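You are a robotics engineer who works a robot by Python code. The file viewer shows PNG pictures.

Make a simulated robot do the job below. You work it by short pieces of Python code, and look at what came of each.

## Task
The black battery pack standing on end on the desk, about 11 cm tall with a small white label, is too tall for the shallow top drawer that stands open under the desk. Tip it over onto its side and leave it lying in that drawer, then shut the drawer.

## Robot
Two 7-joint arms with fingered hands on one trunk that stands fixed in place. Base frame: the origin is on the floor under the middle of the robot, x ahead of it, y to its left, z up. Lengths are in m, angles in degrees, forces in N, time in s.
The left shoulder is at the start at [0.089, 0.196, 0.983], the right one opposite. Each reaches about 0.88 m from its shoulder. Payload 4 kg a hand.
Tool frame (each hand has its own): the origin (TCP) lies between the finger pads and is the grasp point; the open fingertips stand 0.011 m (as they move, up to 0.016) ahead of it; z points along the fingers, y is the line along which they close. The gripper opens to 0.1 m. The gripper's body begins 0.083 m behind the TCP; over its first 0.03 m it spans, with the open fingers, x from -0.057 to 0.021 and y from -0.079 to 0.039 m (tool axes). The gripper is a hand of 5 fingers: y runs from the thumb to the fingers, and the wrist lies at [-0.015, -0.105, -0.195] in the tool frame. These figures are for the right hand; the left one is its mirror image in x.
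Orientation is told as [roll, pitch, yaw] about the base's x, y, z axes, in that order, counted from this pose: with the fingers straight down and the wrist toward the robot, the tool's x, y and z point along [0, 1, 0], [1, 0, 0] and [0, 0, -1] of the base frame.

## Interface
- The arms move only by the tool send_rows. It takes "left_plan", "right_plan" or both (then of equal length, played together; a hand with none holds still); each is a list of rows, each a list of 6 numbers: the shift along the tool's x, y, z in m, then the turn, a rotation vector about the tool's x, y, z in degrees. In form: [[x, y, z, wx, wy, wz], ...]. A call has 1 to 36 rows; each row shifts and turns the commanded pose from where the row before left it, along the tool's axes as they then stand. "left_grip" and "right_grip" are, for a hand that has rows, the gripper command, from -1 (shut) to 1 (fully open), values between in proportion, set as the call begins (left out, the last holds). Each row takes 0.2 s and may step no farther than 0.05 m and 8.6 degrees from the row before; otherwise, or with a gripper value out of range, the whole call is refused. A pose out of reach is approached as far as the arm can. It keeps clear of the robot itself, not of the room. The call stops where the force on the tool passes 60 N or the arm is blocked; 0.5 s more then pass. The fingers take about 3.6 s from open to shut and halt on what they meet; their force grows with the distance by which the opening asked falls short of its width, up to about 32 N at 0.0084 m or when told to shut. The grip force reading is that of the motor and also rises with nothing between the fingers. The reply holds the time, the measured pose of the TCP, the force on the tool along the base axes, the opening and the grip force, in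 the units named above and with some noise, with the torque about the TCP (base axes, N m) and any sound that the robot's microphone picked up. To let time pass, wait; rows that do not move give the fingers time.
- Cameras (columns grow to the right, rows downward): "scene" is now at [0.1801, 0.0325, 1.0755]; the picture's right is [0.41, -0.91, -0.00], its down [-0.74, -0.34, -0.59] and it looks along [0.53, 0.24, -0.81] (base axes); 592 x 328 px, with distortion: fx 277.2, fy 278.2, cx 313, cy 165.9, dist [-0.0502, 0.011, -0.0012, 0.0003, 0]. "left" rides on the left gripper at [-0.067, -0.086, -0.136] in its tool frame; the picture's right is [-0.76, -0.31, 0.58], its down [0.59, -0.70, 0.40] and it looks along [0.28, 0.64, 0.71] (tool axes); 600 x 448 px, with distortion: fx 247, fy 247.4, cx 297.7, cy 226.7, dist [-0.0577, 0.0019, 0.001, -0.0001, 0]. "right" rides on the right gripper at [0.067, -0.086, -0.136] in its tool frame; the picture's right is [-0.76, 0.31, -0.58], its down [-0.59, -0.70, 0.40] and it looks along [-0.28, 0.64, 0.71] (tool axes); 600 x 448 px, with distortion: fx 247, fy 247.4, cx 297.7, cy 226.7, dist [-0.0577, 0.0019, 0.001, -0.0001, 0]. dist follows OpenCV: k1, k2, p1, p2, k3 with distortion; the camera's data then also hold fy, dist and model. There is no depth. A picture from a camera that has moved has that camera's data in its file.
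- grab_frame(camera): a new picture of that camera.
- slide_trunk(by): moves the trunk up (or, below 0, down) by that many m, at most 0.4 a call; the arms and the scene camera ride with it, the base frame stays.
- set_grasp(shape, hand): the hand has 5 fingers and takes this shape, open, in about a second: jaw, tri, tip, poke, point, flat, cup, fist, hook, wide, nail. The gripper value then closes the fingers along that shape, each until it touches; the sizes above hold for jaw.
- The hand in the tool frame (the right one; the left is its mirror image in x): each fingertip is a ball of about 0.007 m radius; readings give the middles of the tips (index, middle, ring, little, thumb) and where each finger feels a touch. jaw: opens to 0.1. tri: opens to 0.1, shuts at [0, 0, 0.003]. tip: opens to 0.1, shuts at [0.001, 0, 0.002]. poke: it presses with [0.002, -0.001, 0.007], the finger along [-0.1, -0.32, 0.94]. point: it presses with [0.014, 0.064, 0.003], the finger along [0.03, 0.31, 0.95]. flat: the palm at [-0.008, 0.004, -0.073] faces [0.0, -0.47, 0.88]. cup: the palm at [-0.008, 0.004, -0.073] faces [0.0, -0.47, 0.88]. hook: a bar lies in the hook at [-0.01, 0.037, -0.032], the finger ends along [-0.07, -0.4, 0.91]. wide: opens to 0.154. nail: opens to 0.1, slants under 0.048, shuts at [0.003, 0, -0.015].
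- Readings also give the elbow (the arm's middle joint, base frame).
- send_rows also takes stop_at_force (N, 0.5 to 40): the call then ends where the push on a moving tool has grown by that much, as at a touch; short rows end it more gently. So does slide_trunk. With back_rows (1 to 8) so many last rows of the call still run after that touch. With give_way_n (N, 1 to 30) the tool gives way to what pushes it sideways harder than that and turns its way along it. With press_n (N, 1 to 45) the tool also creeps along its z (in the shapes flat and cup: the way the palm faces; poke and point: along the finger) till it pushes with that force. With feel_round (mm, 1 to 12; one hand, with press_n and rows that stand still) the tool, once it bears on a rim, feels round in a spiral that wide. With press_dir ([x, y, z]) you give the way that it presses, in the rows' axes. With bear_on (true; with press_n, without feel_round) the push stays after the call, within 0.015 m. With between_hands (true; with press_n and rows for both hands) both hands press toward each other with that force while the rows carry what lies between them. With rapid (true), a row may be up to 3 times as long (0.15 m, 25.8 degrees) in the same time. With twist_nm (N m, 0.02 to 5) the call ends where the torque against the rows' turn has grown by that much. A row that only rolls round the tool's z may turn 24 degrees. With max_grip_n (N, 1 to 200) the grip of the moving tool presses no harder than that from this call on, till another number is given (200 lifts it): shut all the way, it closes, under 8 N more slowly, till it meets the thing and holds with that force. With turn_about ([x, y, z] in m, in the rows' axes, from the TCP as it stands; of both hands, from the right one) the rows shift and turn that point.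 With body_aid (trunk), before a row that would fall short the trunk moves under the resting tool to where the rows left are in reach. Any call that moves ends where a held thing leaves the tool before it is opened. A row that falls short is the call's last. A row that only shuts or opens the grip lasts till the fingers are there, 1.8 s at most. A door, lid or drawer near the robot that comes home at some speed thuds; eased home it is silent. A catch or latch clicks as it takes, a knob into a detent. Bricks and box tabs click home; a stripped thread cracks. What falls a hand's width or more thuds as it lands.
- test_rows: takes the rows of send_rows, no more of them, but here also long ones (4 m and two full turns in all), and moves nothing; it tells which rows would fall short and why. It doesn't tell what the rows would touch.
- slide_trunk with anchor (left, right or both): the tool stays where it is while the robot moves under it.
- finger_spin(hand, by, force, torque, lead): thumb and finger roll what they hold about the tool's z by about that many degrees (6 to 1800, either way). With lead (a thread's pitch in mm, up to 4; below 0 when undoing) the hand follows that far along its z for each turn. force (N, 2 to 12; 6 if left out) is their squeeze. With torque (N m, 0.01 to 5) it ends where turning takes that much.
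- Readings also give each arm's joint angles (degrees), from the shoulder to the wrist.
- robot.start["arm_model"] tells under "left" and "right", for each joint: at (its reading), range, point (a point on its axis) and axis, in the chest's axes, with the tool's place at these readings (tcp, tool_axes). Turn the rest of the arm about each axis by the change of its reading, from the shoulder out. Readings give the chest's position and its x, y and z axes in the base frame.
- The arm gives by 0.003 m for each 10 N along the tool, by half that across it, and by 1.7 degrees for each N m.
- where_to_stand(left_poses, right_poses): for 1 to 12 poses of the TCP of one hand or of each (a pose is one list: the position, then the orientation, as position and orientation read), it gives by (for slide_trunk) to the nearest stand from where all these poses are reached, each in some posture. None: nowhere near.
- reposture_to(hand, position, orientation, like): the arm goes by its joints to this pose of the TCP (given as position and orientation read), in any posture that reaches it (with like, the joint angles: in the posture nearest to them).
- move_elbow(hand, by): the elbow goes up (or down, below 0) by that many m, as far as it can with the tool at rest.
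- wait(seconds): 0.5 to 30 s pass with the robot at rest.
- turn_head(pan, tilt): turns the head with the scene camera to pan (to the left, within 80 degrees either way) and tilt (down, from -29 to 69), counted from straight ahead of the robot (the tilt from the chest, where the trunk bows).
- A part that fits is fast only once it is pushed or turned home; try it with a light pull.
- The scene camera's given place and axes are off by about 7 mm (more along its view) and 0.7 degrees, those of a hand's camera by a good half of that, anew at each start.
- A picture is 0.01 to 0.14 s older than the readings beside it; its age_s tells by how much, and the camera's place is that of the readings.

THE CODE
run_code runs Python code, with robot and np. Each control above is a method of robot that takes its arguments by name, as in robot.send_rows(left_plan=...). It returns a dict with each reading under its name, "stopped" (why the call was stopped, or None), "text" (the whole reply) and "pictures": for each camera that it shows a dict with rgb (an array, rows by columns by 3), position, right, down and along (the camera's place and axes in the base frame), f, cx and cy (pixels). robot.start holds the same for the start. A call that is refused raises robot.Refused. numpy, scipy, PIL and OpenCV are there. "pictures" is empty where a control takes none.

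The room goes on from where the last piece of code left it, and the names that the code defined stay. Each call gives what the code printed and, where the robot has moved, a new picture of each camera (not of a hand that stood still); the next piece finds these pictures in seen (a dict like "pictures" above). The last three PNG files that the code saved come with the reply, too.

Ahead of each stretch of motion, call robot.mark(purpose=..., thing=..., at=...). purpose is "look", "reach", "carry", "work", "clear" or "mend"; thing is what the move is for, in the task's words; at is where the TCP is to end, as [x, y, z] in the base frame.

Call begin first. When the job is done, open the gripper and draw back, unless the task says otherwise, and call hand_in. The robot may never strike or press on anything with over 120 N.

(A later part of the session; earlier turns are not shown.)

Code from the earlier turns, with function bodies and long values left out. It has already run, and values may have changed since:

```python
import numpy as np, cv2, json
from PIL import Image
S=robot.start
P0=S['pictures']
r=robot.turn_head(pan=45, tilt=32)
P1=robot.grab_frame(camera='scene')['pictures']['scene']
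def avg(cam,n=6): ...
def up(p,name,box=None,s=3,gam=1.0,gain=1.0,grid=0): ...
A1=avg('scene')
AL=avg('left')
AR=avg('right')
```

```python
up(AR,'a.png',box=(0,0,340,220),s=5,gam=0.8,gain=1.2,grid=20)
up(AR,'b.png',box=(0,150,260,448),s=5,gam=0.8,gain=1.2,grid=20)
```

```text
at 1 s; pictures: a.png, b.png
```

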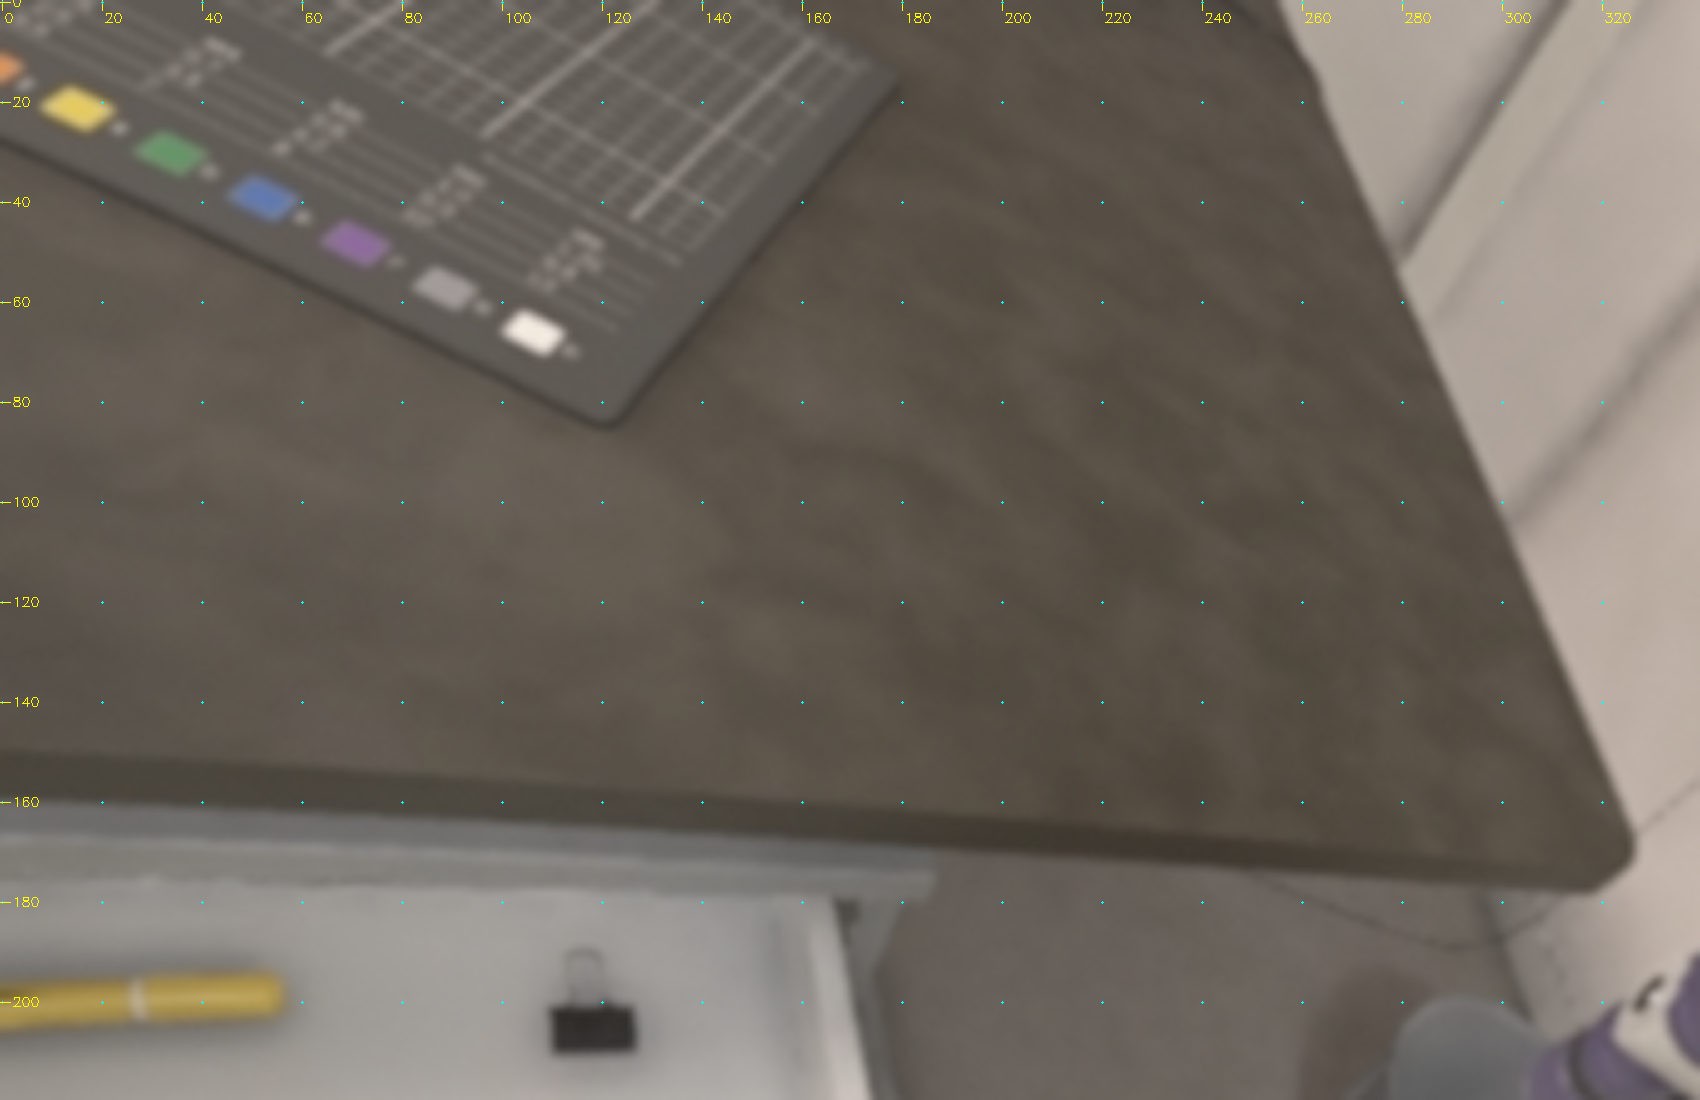

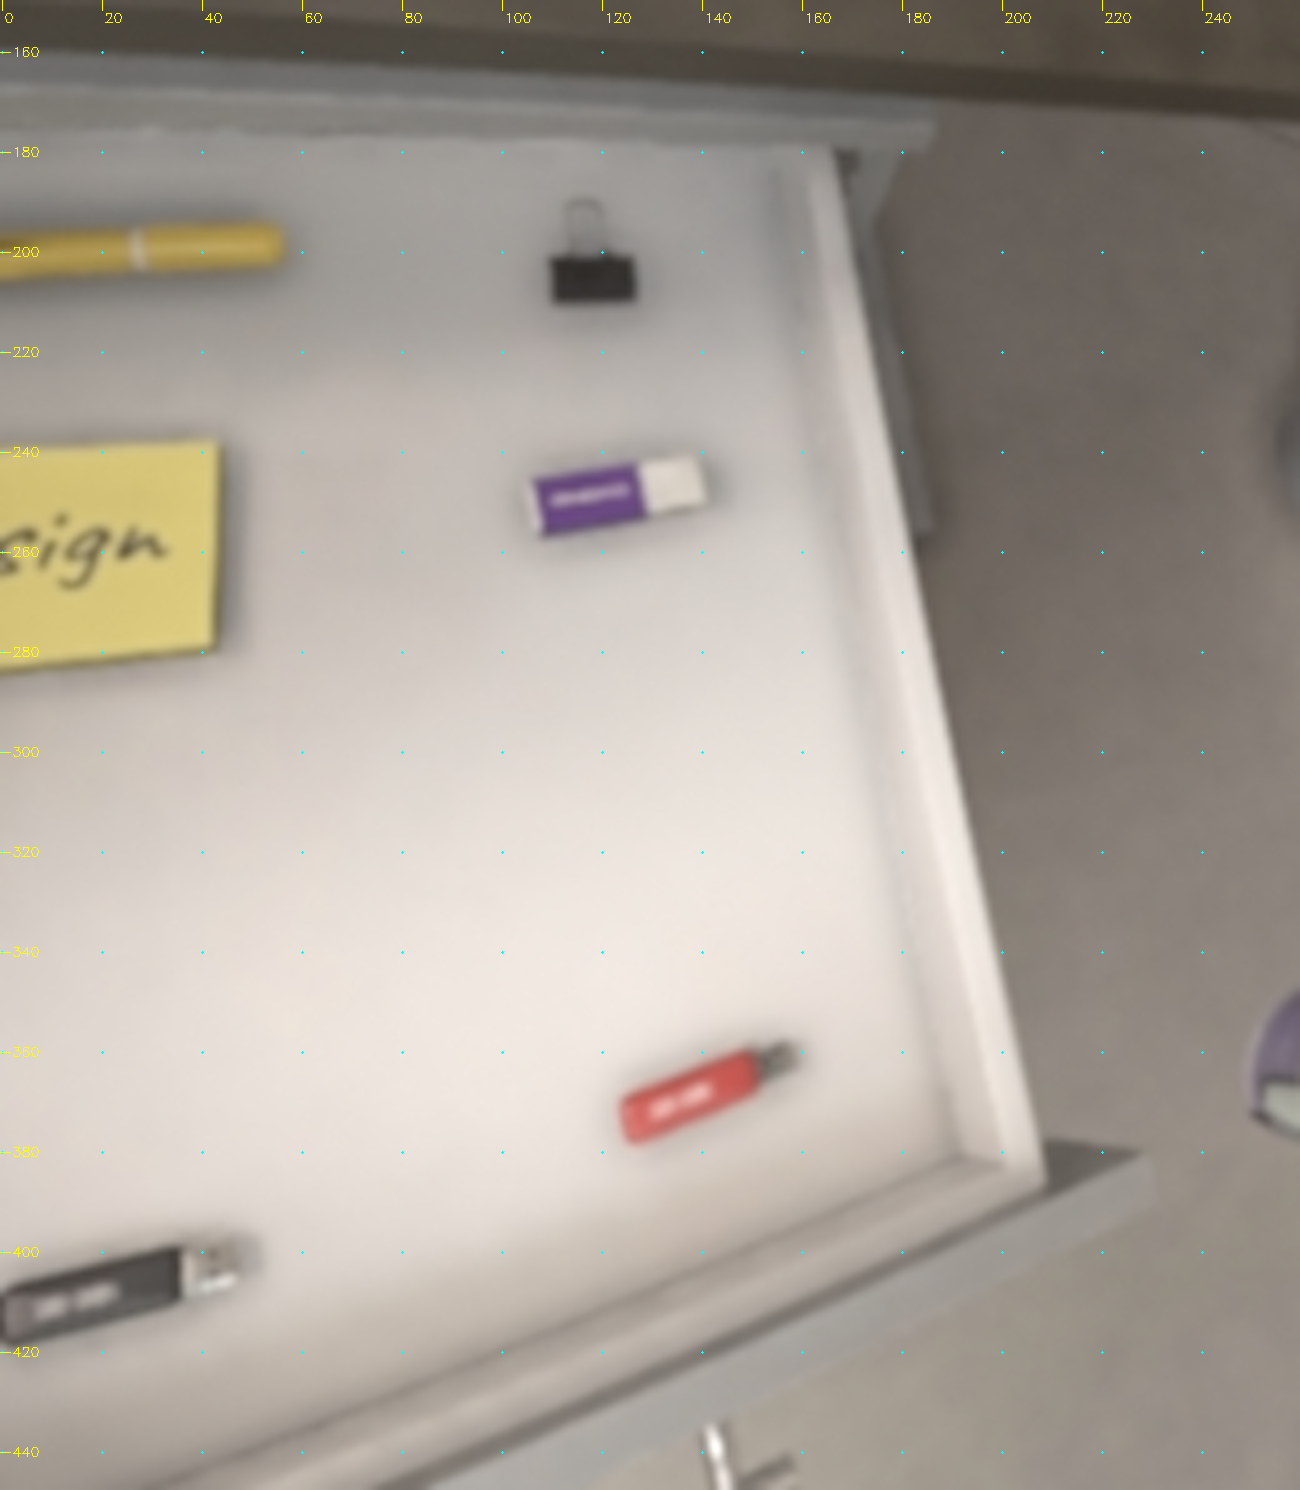

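```python
from scipy.optimize import least_squares
from scipy.spatial.transform import Rotation as Rot
np.set_printoptions(precision=4,suppress=True,linewidth=160)
corr={'scene':np.zeros(6),'left':np.zeros(6),'right':np.zeros(6)}
def campose(p,c):
    R=np.array([p['right'],p['down'],p['along']]).T
    U,_,V=np.linalg.svd(R); R=U@V
    return np.array(p['position'])+R@c[:3], R@Rot.from_rotvec(c[3:]).as_matrix()
def proj(p,X,c=None):
    if c is None: c=corr[p['cam']]
    o,R=campose(p,c); q=(np.atleast_2d(X)-o)@R
    x=q[:,0]/q[:,2]; y=q[:,1]/q[:,2]; k1,k2,p1,p2,k3=p['dist']; r2=x*x+y*y
    d=1+k1*r2+k2*r2*r2
    xd=x*d+2*p1*x*y+p2*(r2+2*x*x); yd=y*d+p1*(r2+2*y*y)+2*p2*x*y
    return np.squeeze(np.c_[p['f']*xd+p['cx'],p['fy']*yd+p['cy']])
def ray(p,uv):
    o,R=campose(p,corr[p['cam']])
    K=np.array([[p['f'],0,p['cx']],[0,p['fy'],p['cy']],[0,0,1]])
    n=cv2.undistortPointsIter(np.array([[uv]],float),K,np.array(p['dist']),None,None,(3,50,1e-9))[0,0]
    d=R@np.array([n[0],n[1],1]); return o,d/np.linalg.norm(d)
def onz(p,uv,z):
    o,d=ray(p,uv); return o+d*(z-o[2])/d[2]
def tri(obs):
    A=np.zeros((3,3));b=np.zeros(3)
    for p,uv in obs:
        o,d=ray(p,uv); M=np.eye(3)-np.outer(d,d); A+=M;b+=M@o
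    return np.linalg.solve(A,b)
S0=dict(P0['scene']); S0['cam']='scene'; A1['cam']='scene'; AL['cam']='left'; AR['cam']='right'
def px(box,s): return lambda X,Y:(box[0]+X/s-.5,box[1]+Y/s-.5)
s0=px((220,50),6); s03=px((0,0),3); a1=px((300,100),6); al=px((270,90),5); ar=px((0,0),5); ar2=px((0,150),5)
pts={
'st_fl':[(S0,s0(401,566)),(A1,a1(377,1038)),(AL,al(855,757))],
'st_fr':[(S0,s0(565,530)),(A1,a1(558,1045)),(AL,al(890,611)),(AR,ar2(219,440))],
'st_nr':[(S0,s0(612,656)),(A1,a1(593,1212)),(AL,al(1073,630)),(AR,ar2(214,647))],
'st_nl':[(S0,s0(444,698)),(A1,a1(397,1207)),(AL,al(1041,787))],
'pen':[(S0,s0(462,421)),(A1,a1(474,896)),(AL,al(714,638)),(AR,ar(138,999))],
'clip':[(S0,s0(756,373)),(A1,a1(797,926)),(AL,al(794,401)),(AR,ar(593,1029))],
'eraser':[(S0,s0(826,516)),(A1,a1(858,1115)),(AL,al(1006,406)),(AR,ar2(590,494))],
'red':[(S0,s0(1090,950)),(AR,ar2(681,1101))],
'black':[(S0,s0(691,1091)),(AR,ar2(76,1301))],
'cab_r':[(S0,s0(1001,121)),(A1,a1(1117,733)),(AR,ar(935,873))],
'fr_br':[(S0,s0(1590,897)),(AR,ar2(1146,1153))],
'fr_fr':[(S0,s0(1615,930)),(AR,ar2(1153,1195))],
'm_white':[(S0,s03(982,29)),(A1,a1(784,328)),(AL,al(401,152)),(AR,ar(533,332))],
'm_purple':[(S0,s03(921,27)),(A1,a1(665,302)),(AL,al(332,239)),(AR,ar(355,244))],
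'm_yellow':[(S0,s03(830,22)),(A1,a1(496,267)),(AL,al(228,371)),(AR,ar(78,108))],
'm_red':[(S0,s03(770,20)),(A1,a1(390,245)),(AL,al(159,458))],
}
def BA(pts,known=[]):
    names=list(pts); X0=np.array([tri(pts[n]) for n in names]); cams=['scene','left','right']
    sg={'scene':np.r_[.004,.004,.006,[np.radians(.45)]*3],'left':np.r_[.0025,.0025,.003,[np.radians(.27)]*3]}; sg['right']=sg['left']
    def f(x):
        cs={c:x[6*i:6*i+6] for i,c in enumerate(cams)}; X=x[18:].reshape(-1,3); r=[cs[c]/sg[c] for c in cams]
        for n,Xn in zip(names,X):
            for p,uv in pts[n]: r.append((proj(p,Xn,cs[p['cam']])-uv)/.4)
        for p,uv,Xn,s in known: r.append((proj(p,Xn,cs[p['cam']])-uv)/s)
        return np.concatenate(r)
    s=least_squares(f,np.r_[np.concatenate([corr[c] for c in cams]),X0.ravel()],loss='soft_l1',x_scale=.01)
    for i,c in enumerate(cams): corr[c]=s.x[6*i:6*i+6]; print(c,corr[c][:3],np.degrees(corr[c][3:]))
    X=dict(zip(names,s.x[18:].reshape(-1,3)))
    for n,x0 in zip(names,X0): print(n,X[n],x0,np.round([np.linalg.norm(proj(p,X[n])-uv) for p,uv in pts[n]],2))
    return X
X=BA(pts)
```

```text
scene [0.008  0.0061 0.0023] [-0.3672  0.1058 -0.1437]
left [-0.0005  0.0004  0.0019] [-0.1977  0.0218 -0.404 ]
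right [ 0.0006  0.0005 -0.0026] [ 0.0657  0.161  -0.1875]
st_fl [0.5871 0.2875 0.4997] [0.5751 0.2906 0.5262] [0.43 0.12 0.21]
st_fr [0.6388 0.2308 0.4991] [0.6347 0.2349 0.5115] [0.55 0.14 0.09 0.28]
st_nr [0.582  0.1802 0.4988] [0.5786 0.1856 0.5109] [0.43 0.13 0.06 0.39]
st_nl [0.5314 0.2366 0.4979] [0.5218 0.242  0.5231] [0.46 0.24 0.2 ]
pen [0.6785 0.3016 0.5026] [0.6736 0.3046 0.5157] [0.24 0.17 0.08 0.15]
clip [0.7734 0.1872 0.4964] [0.7651 0.1913 0.512 ] [0.1  0.05 0.32 0.31]
eraser [0.694  0.1238 0.5015] [0.6877 0.1294 0.5156] [0.11 0.19 0.05 0.04]
red [ 0.5282 -0.0417  0.501 ] [ 0.5291 -0.0341  0.5104] [0.11 0.09]
black [0.4124 0.0764 0.5016] [0.4149 0.083  0.5076] [0.01 0.01]
cab_r [0.8771 0.1128 0.597 ] [0.87   0.1188 0.6089] [0.11 0.35 0.19]
fr_br [ 0.5735 -0.1863  0.5756] [ 0.5729 -0.1765  0.5858] [0.12 0.12]
fr_fr [ 0.5623 -0.1947  0.5774] [ 0.5621 -0.1849  0.5871] [0.07 0.08]
m_white [0.8452 0.2881 0.7416] [0.8354 0.2891 0.7529] [0.13 0.09 0.11 0.1 ]
m_purple [0.8285 0.3365 0.7412] [0.8199 0.3371 0.7521] [0.2  0.25 0.14 0.04]
m_yellow [0.804  0.4099 0.7407] [0.7968 0.4099 0.7513] [0.19 0.17 0.14 0.09]
m_red [0.7862 0.4582 0.7412] [0.7592 0.4497 0.7661] [0.04 0.08 0.04]
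at 1 s; pictures: none, as the robot has not moved
```

```python
zd=0.739
e=[onz(A1,uv,zd) for uv in [(60,194),(305,196.8),(535,196.3)]]+[onz(AR,ar(0,750),zd),onz(AR,ar(1300,848),zd)]
e=np.array(e);print(e)
dv=e[0]-e[2]; print('edge dir',np.degrees(np.arctan2(dv[1],dv[0])))
a=onz(S0,s0(439,1345),.576); b=onz(S0,s0(1590,897),.576); print(a,b,np.degrees(np.arctan2(*(a-b)[1::-1])),np.linalg.norm(a-b))
a=onz(A1,a1(165,733),.597); b=onz(A1,a1(1117,733),.597); print(a,b,np.degrees(np.arctan2(*(a-b)[1::-1])),np.linalg.norm(a-b))
yawD=np.radians(45.0); U=np.array([np.cos(yawD),np.sin(yawD),0]); V=np.array([-np.sin(yawD),np.cos(yawD),0]); Z=np.array([0,0,1.])
D=np.array([U,V,Z]); 
for n in X: print(n,D@X[n])
print('desk edge',e@D.T)
for n,uv,z in [('fr_bl',s0(439,1345),.576),('fr_fl',s0(455,1398),.576),('cab_l',s0(118,331),.597),('floor far r',s0(840,255),.492),('floor near r',s0(1345,980),.492),('Lwall in near',s0(558,1280),.55),('Lwall in far',s0(222,352),.55),('Rwall in near',s0(1440,942),.55),('Rwall in far',s0(880,192),.55),('hl',s0(878,1415),.53),('hr',s0(1327,1228),.53),('pl',s0(879,1285),.53),('pr',s0(1212,1152),.53),('fr_bot',s0(474,1477),.48)]:
    print(n,D@onz(S0,uv,z))
print('floor corner',D@onz(AR,ar2(958,1155),.492), 'wall top corner',D@onz(AR,ar2(1005,1165),.55))
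for z in [.54,.55,.56]: print(z,D@onz(AR,ar2(1045,1180),z),D@onz(S0,s0(1470,940),z),D@onz(AL,al(1640,112),z))
pa=px((270,100),14); pl=px((245,215),14); p0=px((150,0),14)
print('top near-left',tri([(A1,pa(352,296)),(AL,pl(435,490))]))
print('top near-right',tri([(A1,pa(512,280)),(AL,pl(478,280))]))
print('port',tri([(A1,pa(413,240)),(AL,pl(360,372))]))
for p,uv in [(A1,pa(368,846)),(A1,pa(520,828)),(A1,pa(312,735)),(AL,pl(940,762)),(AL,pl(968,570)),(AL,pl(668,778)),(S0,p0(462,612)),(S0,p0(630,560))]: print(onz(p,uv,zd))
```

```text
[[ 0.1156  0.7726  0.739 ]
 [ 0.4912  0.3944  0.739 ]
 [ 0.8408  0.0455  0.739 ]
 [ 0.643   0.2464  0.739 ]
 [ 0.8875 -0.0017  0.739 ]]
edge dir 134.92111256278602
[0.2801 0.1065 0.576 ] [ 0.5732 -0.1864  0.576 ] 135.03464686676548 0.41438382448312333
[0.5818 0.4096 0.597 ] [0.8762 0.1121 0.597 ] 134.69175082596522 0.4185514194832918
st_fl [ 0.6185 -0.2119  0.4997]
st_fr [ 0.6149 -0.2885  0.4991]
st_nr [ 0.5389 -0.2841  0.4988]
st_nl [ 0.5431 -0.2084  0.4979]
pen [ 0.693  -0.2665  0.5026]
clip [ 0.6793 -0.4146  0.4964]
eraser [ 0.5782 -0.4032  0.5015]
red [ 0.3441 -0.403   0.501 ]
black [ 0.3456 -0.2375  0.5016]
cab_r [ 0.7    -0.5405  0.597 ]
fr_br [ 0.2738 -0.5373  0.5756]
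fr_fr [ 0.2599 -0.5353  0.5774]
m_white [ 0.8014 -0.394   0.7416]
m_purple [ 0.8238 -0.3479  0.7412]
m_yellow [ 0.8584 -0.2787  0.7407]
m_red [ 0.8799 -0.232   0.7412]
desk edge [[ 0.6281  0.4646  0.739 ]
 [ 0.6262 -0.0684  0.739 ]
 [ 0.6267 -0.5623  0.739 ]
 [ 0.6289 -0.2805  0.739 ]
 [ 0.6264 -0.6288  0.739 ]]
fr_bl [ 0.2733 -0.1228  0.576 ]
fr_fl [ 0.2578 -0.1224  0.576 ]
cab_l [ 0.7009 -0.1224  0.597 ]
floor far r [ 0.7495 -0.4962  0.492 ]
floor near r [ 0.3008 -0.4938  0.492 ]
Lwall in near [ 0.2859 -0.164   0.55  ]
Lwall in far [ 0.7257 -0.1652  0.55  ]
Rwall in near [ 0.2852 -0.4962  0.55  ]
Rwall in far [ 0.7248 -0.4973  0.55  ]
hl [ 0.2179 -0.244   0.53  ]
hr [ 0.2169 -0.4091  0.53  ]
pl [ 0.2536 -0.2621  0.53  ]
pr [ 0.2531 -0.3876  0.53  ]
fr_bot [ 0.254  -0.1227  0.48  ]
floor corner [ 0.2871 -0.4929  0.492 ] wall top corner [ 0.2864 -0.4949  0.55  ]
0.54 [ 0.2737 -0.51    0.54  ] [ 0.2847 -0.5145  0.54  ] [ 0.3532 -0.5139  0.54  ]
0.55 [ 0.2757 -0.5073  0.55  ] [ 0.282  -0.5069  0.55  ] [ 0.3558 -0.5047  0.55  ]
0.56 [ 0.2776 -0.5046  0.56  ] [ 0.2794 -0.4992  0.56  ] [ 0.3584 -0.4955  0.56  ]
top near-left [0.5773 0.5186 0.8452]
top near-right [0.6    0.5049 0.8449]
port [0.5934 0.5204 0.8502]
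[0.5765 0.5182 0.739 ]
[0.6005 0.5034 0.739 ]
[0.5961 0.5559 0.739 ]
[0.5769 0.5193 0.739 ]
[0.5994 0.5048 0.739 ]
[0.5997 0.5586 0.739 ]
[0.5766 0.5193 0.739 ]
[0.5993 0.5043 0.739 ]
at 1 s; pictures: none, as the robot has not moved
```

```python
from scipy.spatial import ConvexHull
def boxpts(c,R,dims,r=0.004):
    # rounded box sample
    sp=np.array([[np.cos(a)*np.cos(b),np.sin(a)*np.cos(b),np.sin(b)] for a in np.linspace(0,2*np.pi,16,endpoint=False) for b in np.linspace(-np.pi/2,np.pi/2,9)])*r
    cs=np.array([[i,j,k] for i in(-1,1) for j in(-1,1) for k in(-1,1)])*(np.array(dims)/2-r)
    return c+(cs[:,None]+sp[None]).reshape(-1,3)@R.T
def sil_res(p,pts3,uvs):
    h=ConvexHull(proj(p,pts3)); return (np.array(uvs)@h.equations[:,:2].T+h.equations[:,2]).max(1)
sil=[(A1,[pa(*q) for q in [(513,350),(515,550),(517,760),(440,838),(490,831),(308,690),(298,450),(290,220),(380,166),(485,222),(340,785)]]),
     (AL,[pl(*q) for q in [(500,290),(700,412),(930,550),(963,620),(955,700),(850,762),(720,774),(620,755),(380,637)]]),
     (S0,[p0(*q) for q in [(432,10),(520,245),(615,500),(560,585),(345,450),(265,250),(180,30)]])]
def pk(x): return boxpts(np.array([x[0],x[1],x[6]+x[5]/2]),Rot.from_euler('z',x[2]).as_matrix(),x[3:6])
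def f(x): return np.r_[np.concatenate([sil_res(p,pk(x),uv) for p,uv in sil])/.4,(x[6]-zd)/.001]
s=least_squares(f,[.6,.531,np.radians(58),.046,.027,.11,zd],x_scale=[.01,.01,.1,.01,.01,.01,.01],diff_step=1e-3); xp=s.x; print(xp,np.degrees(xp[2]),np.round(s.fun*.4,1))
def overlay(p,pts3,name,box,s=14,**k):
    im=up(p,None,box=box,s=s,**k)
    for P in pts3:
        uv=proj(p,P); h=ConvexHull(uv); q=((uv[h.vertices]-box[:2]+.5)*s).astype(np.int32); cv2.polylines(im,[q],True,(0,255,0),1)
    Image.fromarray(im).save(name)
overlay(A1,[pk(xp)],'a.png',(270,100,330,170),gam=.8,gain=2)
overlay(AL,[pk(xp)],'b.png',(245,215,330,285),gam=.8,gain=2.5)
```

```text
[0.5985 0.5306 1.1042 0.0468 0.0275 0.1134 0.7382] 63.264039666289136 [ 0.4  0.4  0.3  0.1  0.2  0.2  0.2  0.1 -0.2  0.3  0.2 -0.2 -0.2 -0.1  0.1 -0.1 -0.1 -0.5  0.1 -0.2 -0.6 -0.2  0.2  0.2  0.2  0.2 -0.  -0.3]
at 1 s; pictures: a.png, b.png
```

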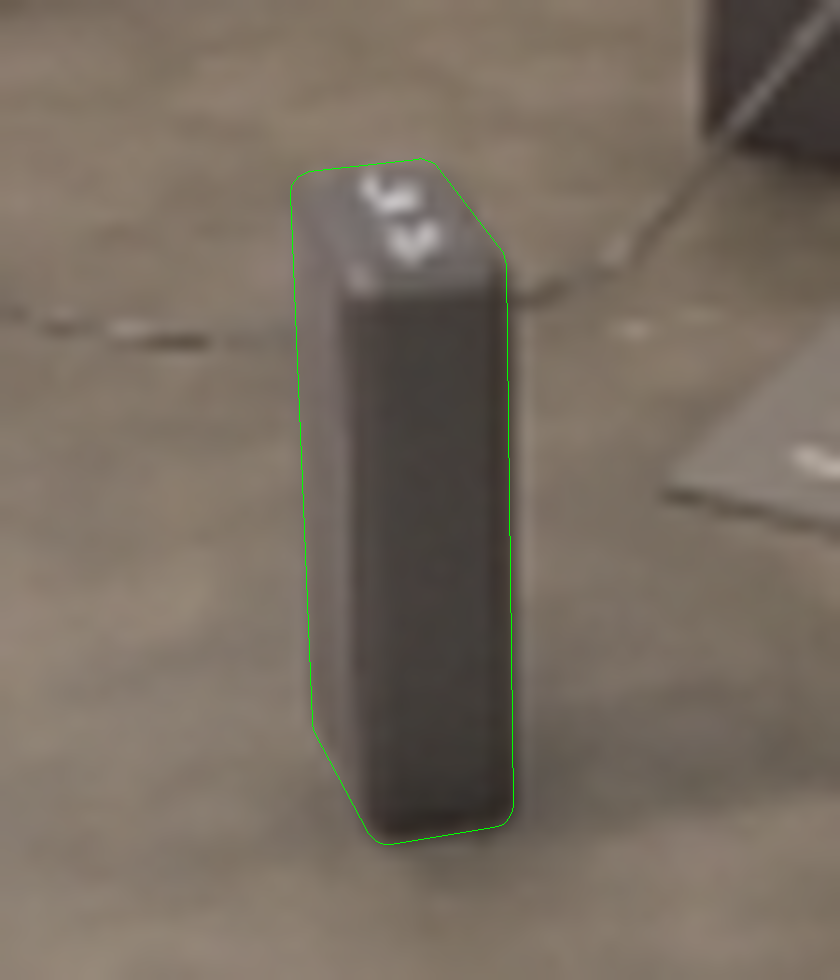

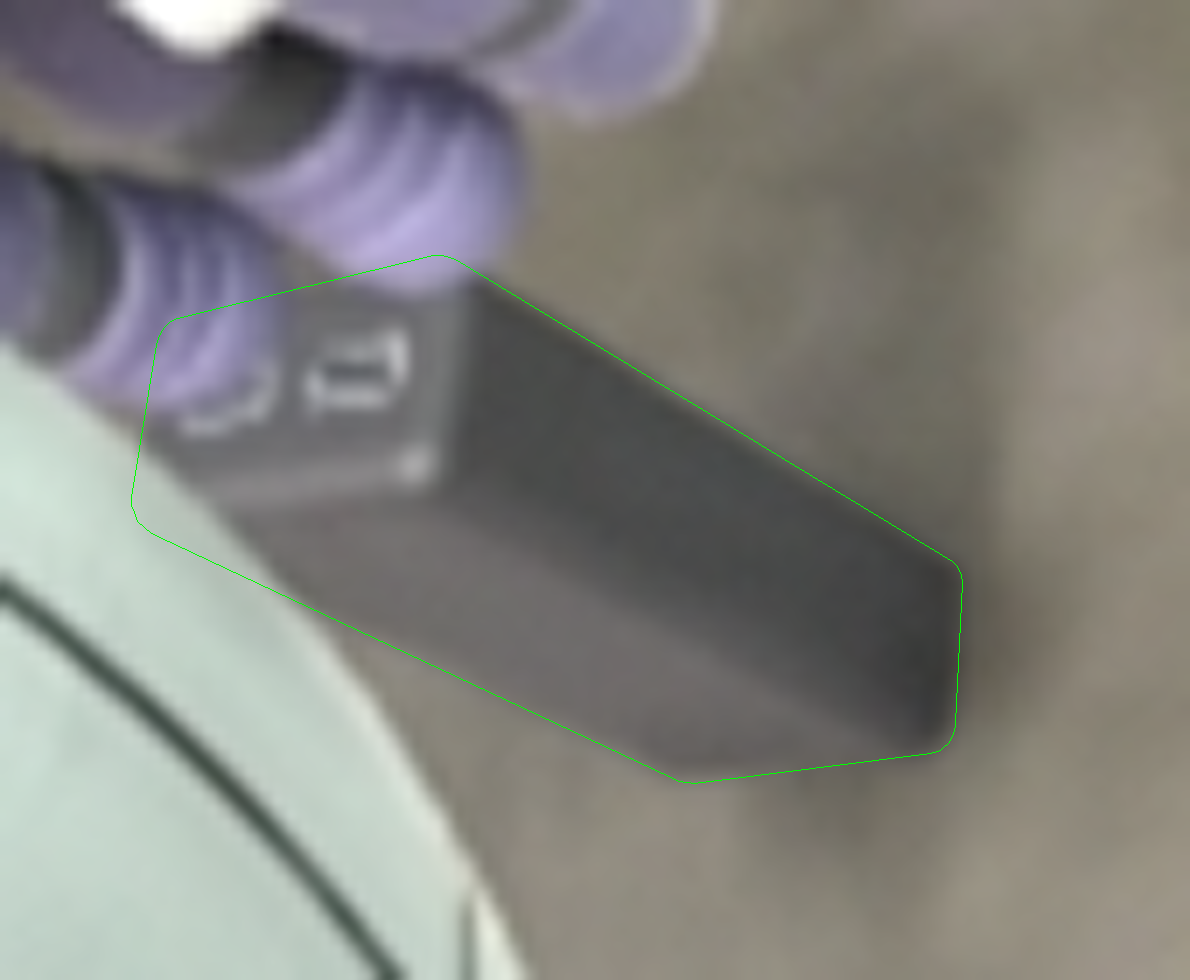

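```python
R0=np.array([[0,1,0],[1,0,0],[0,0,-1.]]).T
def Rof(o): return Rot.from_euler('xyz',o,degrees=True).as_matrix()@R0
def ori(R): return Rot.from_matrix(R@R0.T).as_euler('xyz',degrees=True)
def Rz(a): return Rot.from_euler('z',a,degrees=True).as_matrix()
AM=S['arm_model']
def fk(hand,q,st=S):
    m=AM[hand]; R=np.eye(3); t=np.zeros(3); J=[]
    for i in range(7):
        p=np.array(m['point'][i]); a=np.array(m['axis'][i]); a=a/np.linalg.norm(a)
        J.append(R@p+t)
        Ri=Rot.from_rotvec(a*np.radians(q[i]-m['at'][i])).as_matrix()
        t=t+R@(p-Ri@p); R=R@Ri
    C=np.array(st['chest axes']).T; c=np.array(st['chest position'])
    return C@(R@np.array(m['tcp'])+t)+c, C@R@np.array(m['tool_axes']).T, np.array(J)@C.T+c
print(fk('left',S['left_joint angles']))
def ik(hand,p,R,q0,st=S,w=2e-5):
    rg=np.array(AM[hand]['range']); q0=np.clip(q0,rg[:,0]+.5,rg[:,1]-.5)
    def f(q):
        pp,RR,_=fk(hand,q,st); return np.r_[pp-p,.2*Rot.from_matrix(RR@R.T).as_rotvec(),w*(q-q0)]
    s=least_squares(f,q0,bounds=(rg[:,0],rg[:,1])); return s.x,np.linalg.norm(s.fun[:6])
def rows_from(p,R,poses):
    rows=[]
    for p2,R2 in poses:
        rows.append(list(map(float,np.r_[R.T@(p2-p),Rot.from_matrix(R.T@R2).as_rotvec(degrees=True)]))); p,R=p2,R2
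    return rows
def line(p,R,p2,R2,n):
    rv=Rot.from_matrix(R.T@R2).as_rotvec()
    return [(p+(p2-p)*s,R@Rot.from_rotvec(rv*s).as_matrix()) for s in np.arange(1,n+1)/n]
def cur(r,h): return np.array(r[h+'_position']),Rof(r[h+'_orientation'])
yawP=62.5; beta=20
Rg=Rof([-(90-beta),0,yawP]); print(Rg)
pg=np.array([.5985,.5306,.801])
pL,RL=cur(S,'left')
ppre=pg-0.07*Rg[:,2]
for yw in [45,20,0,-45]:
    Rp=Rof([beta,0,yw]); pp=D.T@np.array([.445,-.33,.506])
    path=line(pL,RL,ppre,Rg,6)+line(ppre,Rg,pg,Rg,1)+line(pg,Rg,pg+[0,0,.06],Rg,1)+line(pg+[0,0,.06],Rg,pp+[-.05,.05,.25],Rp,6)+line(pp+[-.05,.05,.25],Rp,pp,Rp,3)
    q=np.array(S['left_joint angles']); print('yaw',yw)
    for i,(p,R) in enumerate(path):
        q,e=ik('left',p,R,q); J=fk('left',q)[2]
        if i in(2,5,6,10,13,16): print(i,np.round(q),round(e,4),J[3],J[5])
    print(robot.test_rows(left_plan=rows_from(pL,RL,path))['text'])
for n,uv in [('box',(143,138)),('ball',(78,163)),('cable',(280,124)),('router l',(320,109)),('router r',(382,120))]: print(n,onz(A1,uv,zd))
```

```text
(array([0.4307, 0.4287, 0.9784]), array([[ 0.0001,  1.    ,  0.0019],
       [ 1.    , -0.0001,  0.0002],
       [ 0.0002,  0.0019, -1.    ]]), array([[0.0883, 0.1248, 0.9826],
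       [0.0883, 0.1958, 0.9826],
       [0.0912, 0.2973, 0.966 ],
       [0.1198, 0.5372, 0.9487],
       [0.1929, 0.5262, 1.0244],
       [0.3251, 0.4437, 1.1732],
       [0.3583, 0.4437, 1.1292]]))
[[-0.3034  0.4617  0.8335]
 [ 0.1579  0.887  -0.4339]
 [-0.9397 -0.     -0.342 ]]
yaw 45
2 [ 17.  50.  47. 115.  66. -88.  35.] 0.0 [0.1225 0.4738 0.782 ] [0.3108 0.534  1.0314]
5 [ 22.  26.  50. 107.  49. -66.  50.] 0.0 [0.1518 0.3648 0.6892] [0.3245 0.5546 0.8775]
6 [ 27.  22.  42. 103.  42. -60.  50.] 0.0 [0.184  0.3413 0.6854] [0.3829 0.5243 0.8535]
10 [  35.   30.    4.  131.   12. -110.   65.] 0.0 [0.2245 0.3714 0.7194] [0.4024 0.2944 0.9718]
13 [ 110.   27. -104.  113.   73. -115.  122.] 0.0 [0.4058 0.3258 1.0119] [0.4608 0.0197 0.9443]
16 [  86.    8. -117.   76.   55.  -93.  119.] 0.0 [0.4116 0.2186 0.8661] [ 0.5108 -0.0303  0.6943]
every row is in reach
left fingertips at the last pose, as now bent (base frame): [[0.59, 0.115, 0.505], [0.579, 0.129, 0.508], [0.57, 0.14, 0.517], [0.561, 0.141, 0.542], [0.505, 0.04, 0.505]]
yaw 20
2 [ 17.  50.  47. 115.  66. -88.  35.] 0.0 [0.1225 0.4738 0.782 ] [0.3108 0.534  1.0314]
5 [ 22.  26.  50. 107.  49. -66.  50.] 0.0 [0.1518 0.3648 0.6892] [0.3245 0.5546 0.8775]
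6 [ 27.  22.  42. 103.  42. -60.  50.] 0.0 [0.184  0.3413 0.6854] [0.3829 0.5243 0.8535]
10 [ 29.  33.   9. 132.  21. -99.  57.] 0.0 [0.1943 0.3885 0.7175] [0.387  0.3173 0.9605]
13 [ 100.   34.  -94.  124.   54. -115.   97.] 0.0 [0.3893 0.3623 0.9651] [0.4171 0.0459 0.9443]
16 [  80.   17. -109.   88.   33.  -92.  100.] 0.0 [0.3921 0.2697 0.8381] [ 0.4671 -0.0041  0.6943]
every row is in reach
left fingertips at the last pose, as now bent (base frame): [[0.601, 0.094, 0.505], [0.597, 0.111, 0.507], [0.593, 0.125, 0.517], [0.585, 0.13, 0.542], [0.492, 0.062, 0.505]]
yaw 0
2 [ 17.  50.  47. 115.  66. -88.  35.] 0.0 [0.1225 0.4738 0.782 ] [0.3108 0.534  1.0314]
5 [ 22.  26.  50. 107.  49. -66.  50.] 0.0 [0.1518 0.3648 0.6892] [0.3245 0.5546 0.8775]
6 [ 27.  22.  42. 103.  42. -60.  50.] 0.0 [0.184  0.3413 0.6854] [0.3829 0.5243 0.8535]
10 [ 24.  35.  14. 132.  29. -89.  48.] 0.0 [0.1699 0.3986 0.7164] [0.3776 0.3397 0.9503]
13 [  80.   39.  -73.  131.   35. -115.   67.] 0.0 [0.3543 0.3876 0.8773] [0.3928 0.0788 0.9443]
16 [ 64.  26. -90.  96.  11. -87.  73.] 0.0 [0.3373 0.3172 0.7779] [0.4428 0.0288 0.6943]
every row is in reach
left fingertips at the last pose, as now bent (base frame): [[0.602, 0.075, 0.505], [0.604, 0.093, 0.507], [0.605, 0.107, 0.517], [0.6, 0.114, 0.542], [0.489, 0.082, 0.505]]
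yaw -45
2 [ 17.  50.  47. 115.  66. -88.  35.] 0.0 [0.1225 0.4738 0.782 ] [0.3108 0.534  1.0314]
5 [ 22.  26.  50. 107.  49. -66.  50.] 0.0 [0.1518 0.3648 0.6892] [0.3245 0.5546 0.8775]
6 [ 27.  22.  42. 103.  42. -60.  50.] 0.0 [0.184  0.3413 0.6854] [0.3829 0.5243 0.8535]
10 [ 17.  36.  24. 126.  53. -70.  20.] 0.0 [0.131  0.4059 0.7129] [0.3708 0.4008 0.9221]
13 [ 43.  35. -28. 137.  36. -98.   1.] 0.0 [0.2565 0.3796 0.7447] [0.3865 0.1686 0.9443]
16 [ 29.  26. -42. 103.  12. -59.  -4.] 0.0 [0.196  0.3267 0.6828] [0.4365 0.1186 0.6943]
every row is in reach
left fingertips at the last pose, as now bent (base frame): [[0.582, 0.038, 0.505], [0.596, 0.049, 0.507], [0.607, 0.058, 0.517], [0.608, 0.067, 0.542], [0.507, 0.122, 0.505]]
box [0.3374 0.9298 0.739 ]
ball [0.1683 0.8996 0.739 ]
cable [0.6891 0.7197 0.739 ]
router l [0.8765 0.7214 0.739 ]
router r [0.9522 0.5074 0.739 ]
at 1 s; pictures: scene
```

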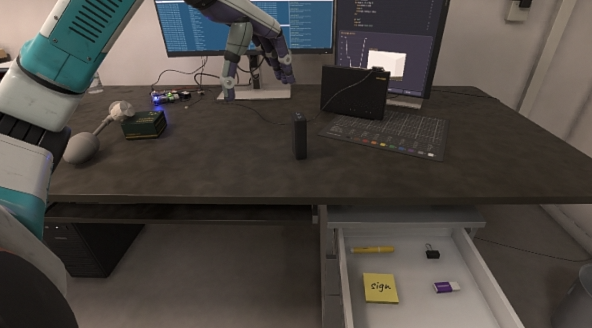

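```python
from math import comb
def ease(s,a=.25):
    s=np.clip(s,0,1); v=1/(1-a)
    return np.where(s<a,v*s*s/(2*a),np.where(s>1-a,1-v*(1-s)**2/(2*a),v*(s-a/2)))
def bez(C,s):
    C=np.array(C); n=len(C)-1; t=np.linspace(0,1,400)
    P=sum(comb(n,i)*(t**i*(1-t)**(n-i))[:,None]*C[i] for i in range(n+1))
    L=np.r_[0,np.cumsum(np.linalg.norm(np.diff(P,axis=0),axis=1))]; L/=max(L[-1],1e-12)
    return np.array([np.interp(s,L,P[:,k]) for k in range(3)]).T
def path(C,Ra,Rb,n,r0=0,r1=1):
    s=np.arange(1,n+1)/n; P=bez(C,ease(s)); rv=Rot.from_matrix(Ra.T@Rb).as_rotvec()
    return [(p,Ra@Rot.from_rotvec(rv*k).as_matrix()) for p,k in zip(P,ease((s-r0)/(r1-r0),.2))]
def chk(rows):
    r=np.array(rows); print('n',len(r),'max step',np.linalg.norm(r[:,:3],axis=1).max(),'max turn',np.linalg.norm(r[:,3:],axis=1).max())
def show(r,h):
    print('stopped',r['stopped']); print('\n'.join(l for l in r['text'].split('\n') if not l.startswith('right' if h=='left' else 'left' if h=='right' else '#') and not l.startswith('chest axes')))
def boxdist(P,c,R,dims):
    q=np.abs((P-c)@R)-np.array(dims)/2; return np.linalg.norm(np.maximum(q,0),axis=-1)
beta=22; yawP=62.5
Rg=Rof([-(90-beta),0,yawP]); tdir=Rz(yawP)@np.array([0,-1.,0])
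cP=np.array([.5985,.5306,.795]); dims=[.046,.027,.112]
pg=np.array([cP[0],cP[1],.803])-0.005*tdir
ppre=pg-0.06*Rg[:,2]
pa1=path([pL,pL+[.01,.07,-.05],ppre-0.06*Rg[:,2],ppre],RL,Rg,16,0,.9)
rows=rows_from(pL,RL,pa1); chk(rows)
tips=np.array(S['left_fingertips'])
print([round(float(boxdist(p+tips@R.T,cP,Rz(yawP),dims).min()),3) for p,R in pa1])
print(robot.test_rows(left_plan=rows)['text'])
```

```text
n 16 max step 0.020497896867982947 max turn 7.789299895658732
[0.161, 0.155, 0.145, 0.133, 0.12, 0.108, 0.099, 0.093, 0.088, 0.083, 0.077, 0.072, 0.068, 0.062, 0.057, 0.055]
every row is in reach
left fingertips at the last pose, as now bent (base frame): [[0.571, 0.606, 0.833], [0.57, 0.609, 0.815], [0.561, 0.614, 0.801], [0.537, 0.622, 0.795], [0.519, 0.505, 0.826]]
at 1 s; pictures: scene
```

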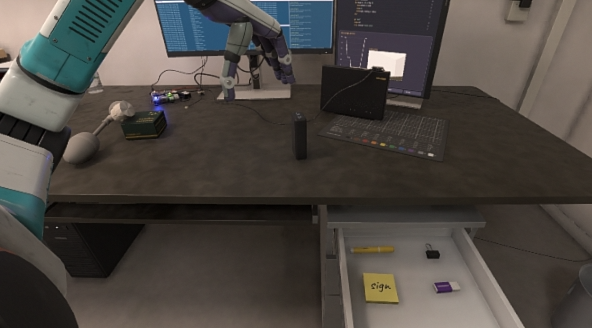

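```python
robot.mark(purpose="reach", thing="battery pack", at=list(map(float,pg)))
r=robot.send_rows(left_plan=rows,left_grip=0.55); show(r,'left')
B1=avg('scene',4);B1['cam']='scene'; BL=avg('left',4);BL['cam']='left'
overlay(BL,[pk(xp)],'a.png',(200,130,480,380),s=5,gam=.8,gain=1.8)
overlay(B1,[pk(xp)],'b.png',(0,0,592,328),s=3,gam=.8,gain=1.2)
```

```text
stopped None
t: 5.0
left_position: [0.5432, 0.5592, 0.826]
left_orientation: [-68.1, -0.1, 62.3]
left_contact_force: [-0.1, -0.1, -0.1]
left_wrist_torque: [-0.01, 0.01, -0.01]
left_gripper_width: 0.0779
left_grasp_force: 0.0
left_shape: jaw
left_fingertips: [[-0.0058, 0.0448, 0.0029], [0.0117, 0.0454, 0.0039], [0.0265, 0.0457, 0.0001], [0.0432, 0.0462, -0.017], [0.0, -0.0463, 0.0031]]
left_joint angles: [25.5, 23.9, 51.0, 107.4, 46.2, -70.2, 47.5]
left_elbow: [0.17, 0.3557, 0.6865]
left joints allow a turn about the tool's z of: [190.0, -140.0]
trunk travel left (down, up): [-0.185, 0.562]
chest position: [0.0698, -0.001, 0.9869]
head pan, tilt: [45.1, 32.0]
at 5 s; pictures: scene, left, a.png, b.png
```

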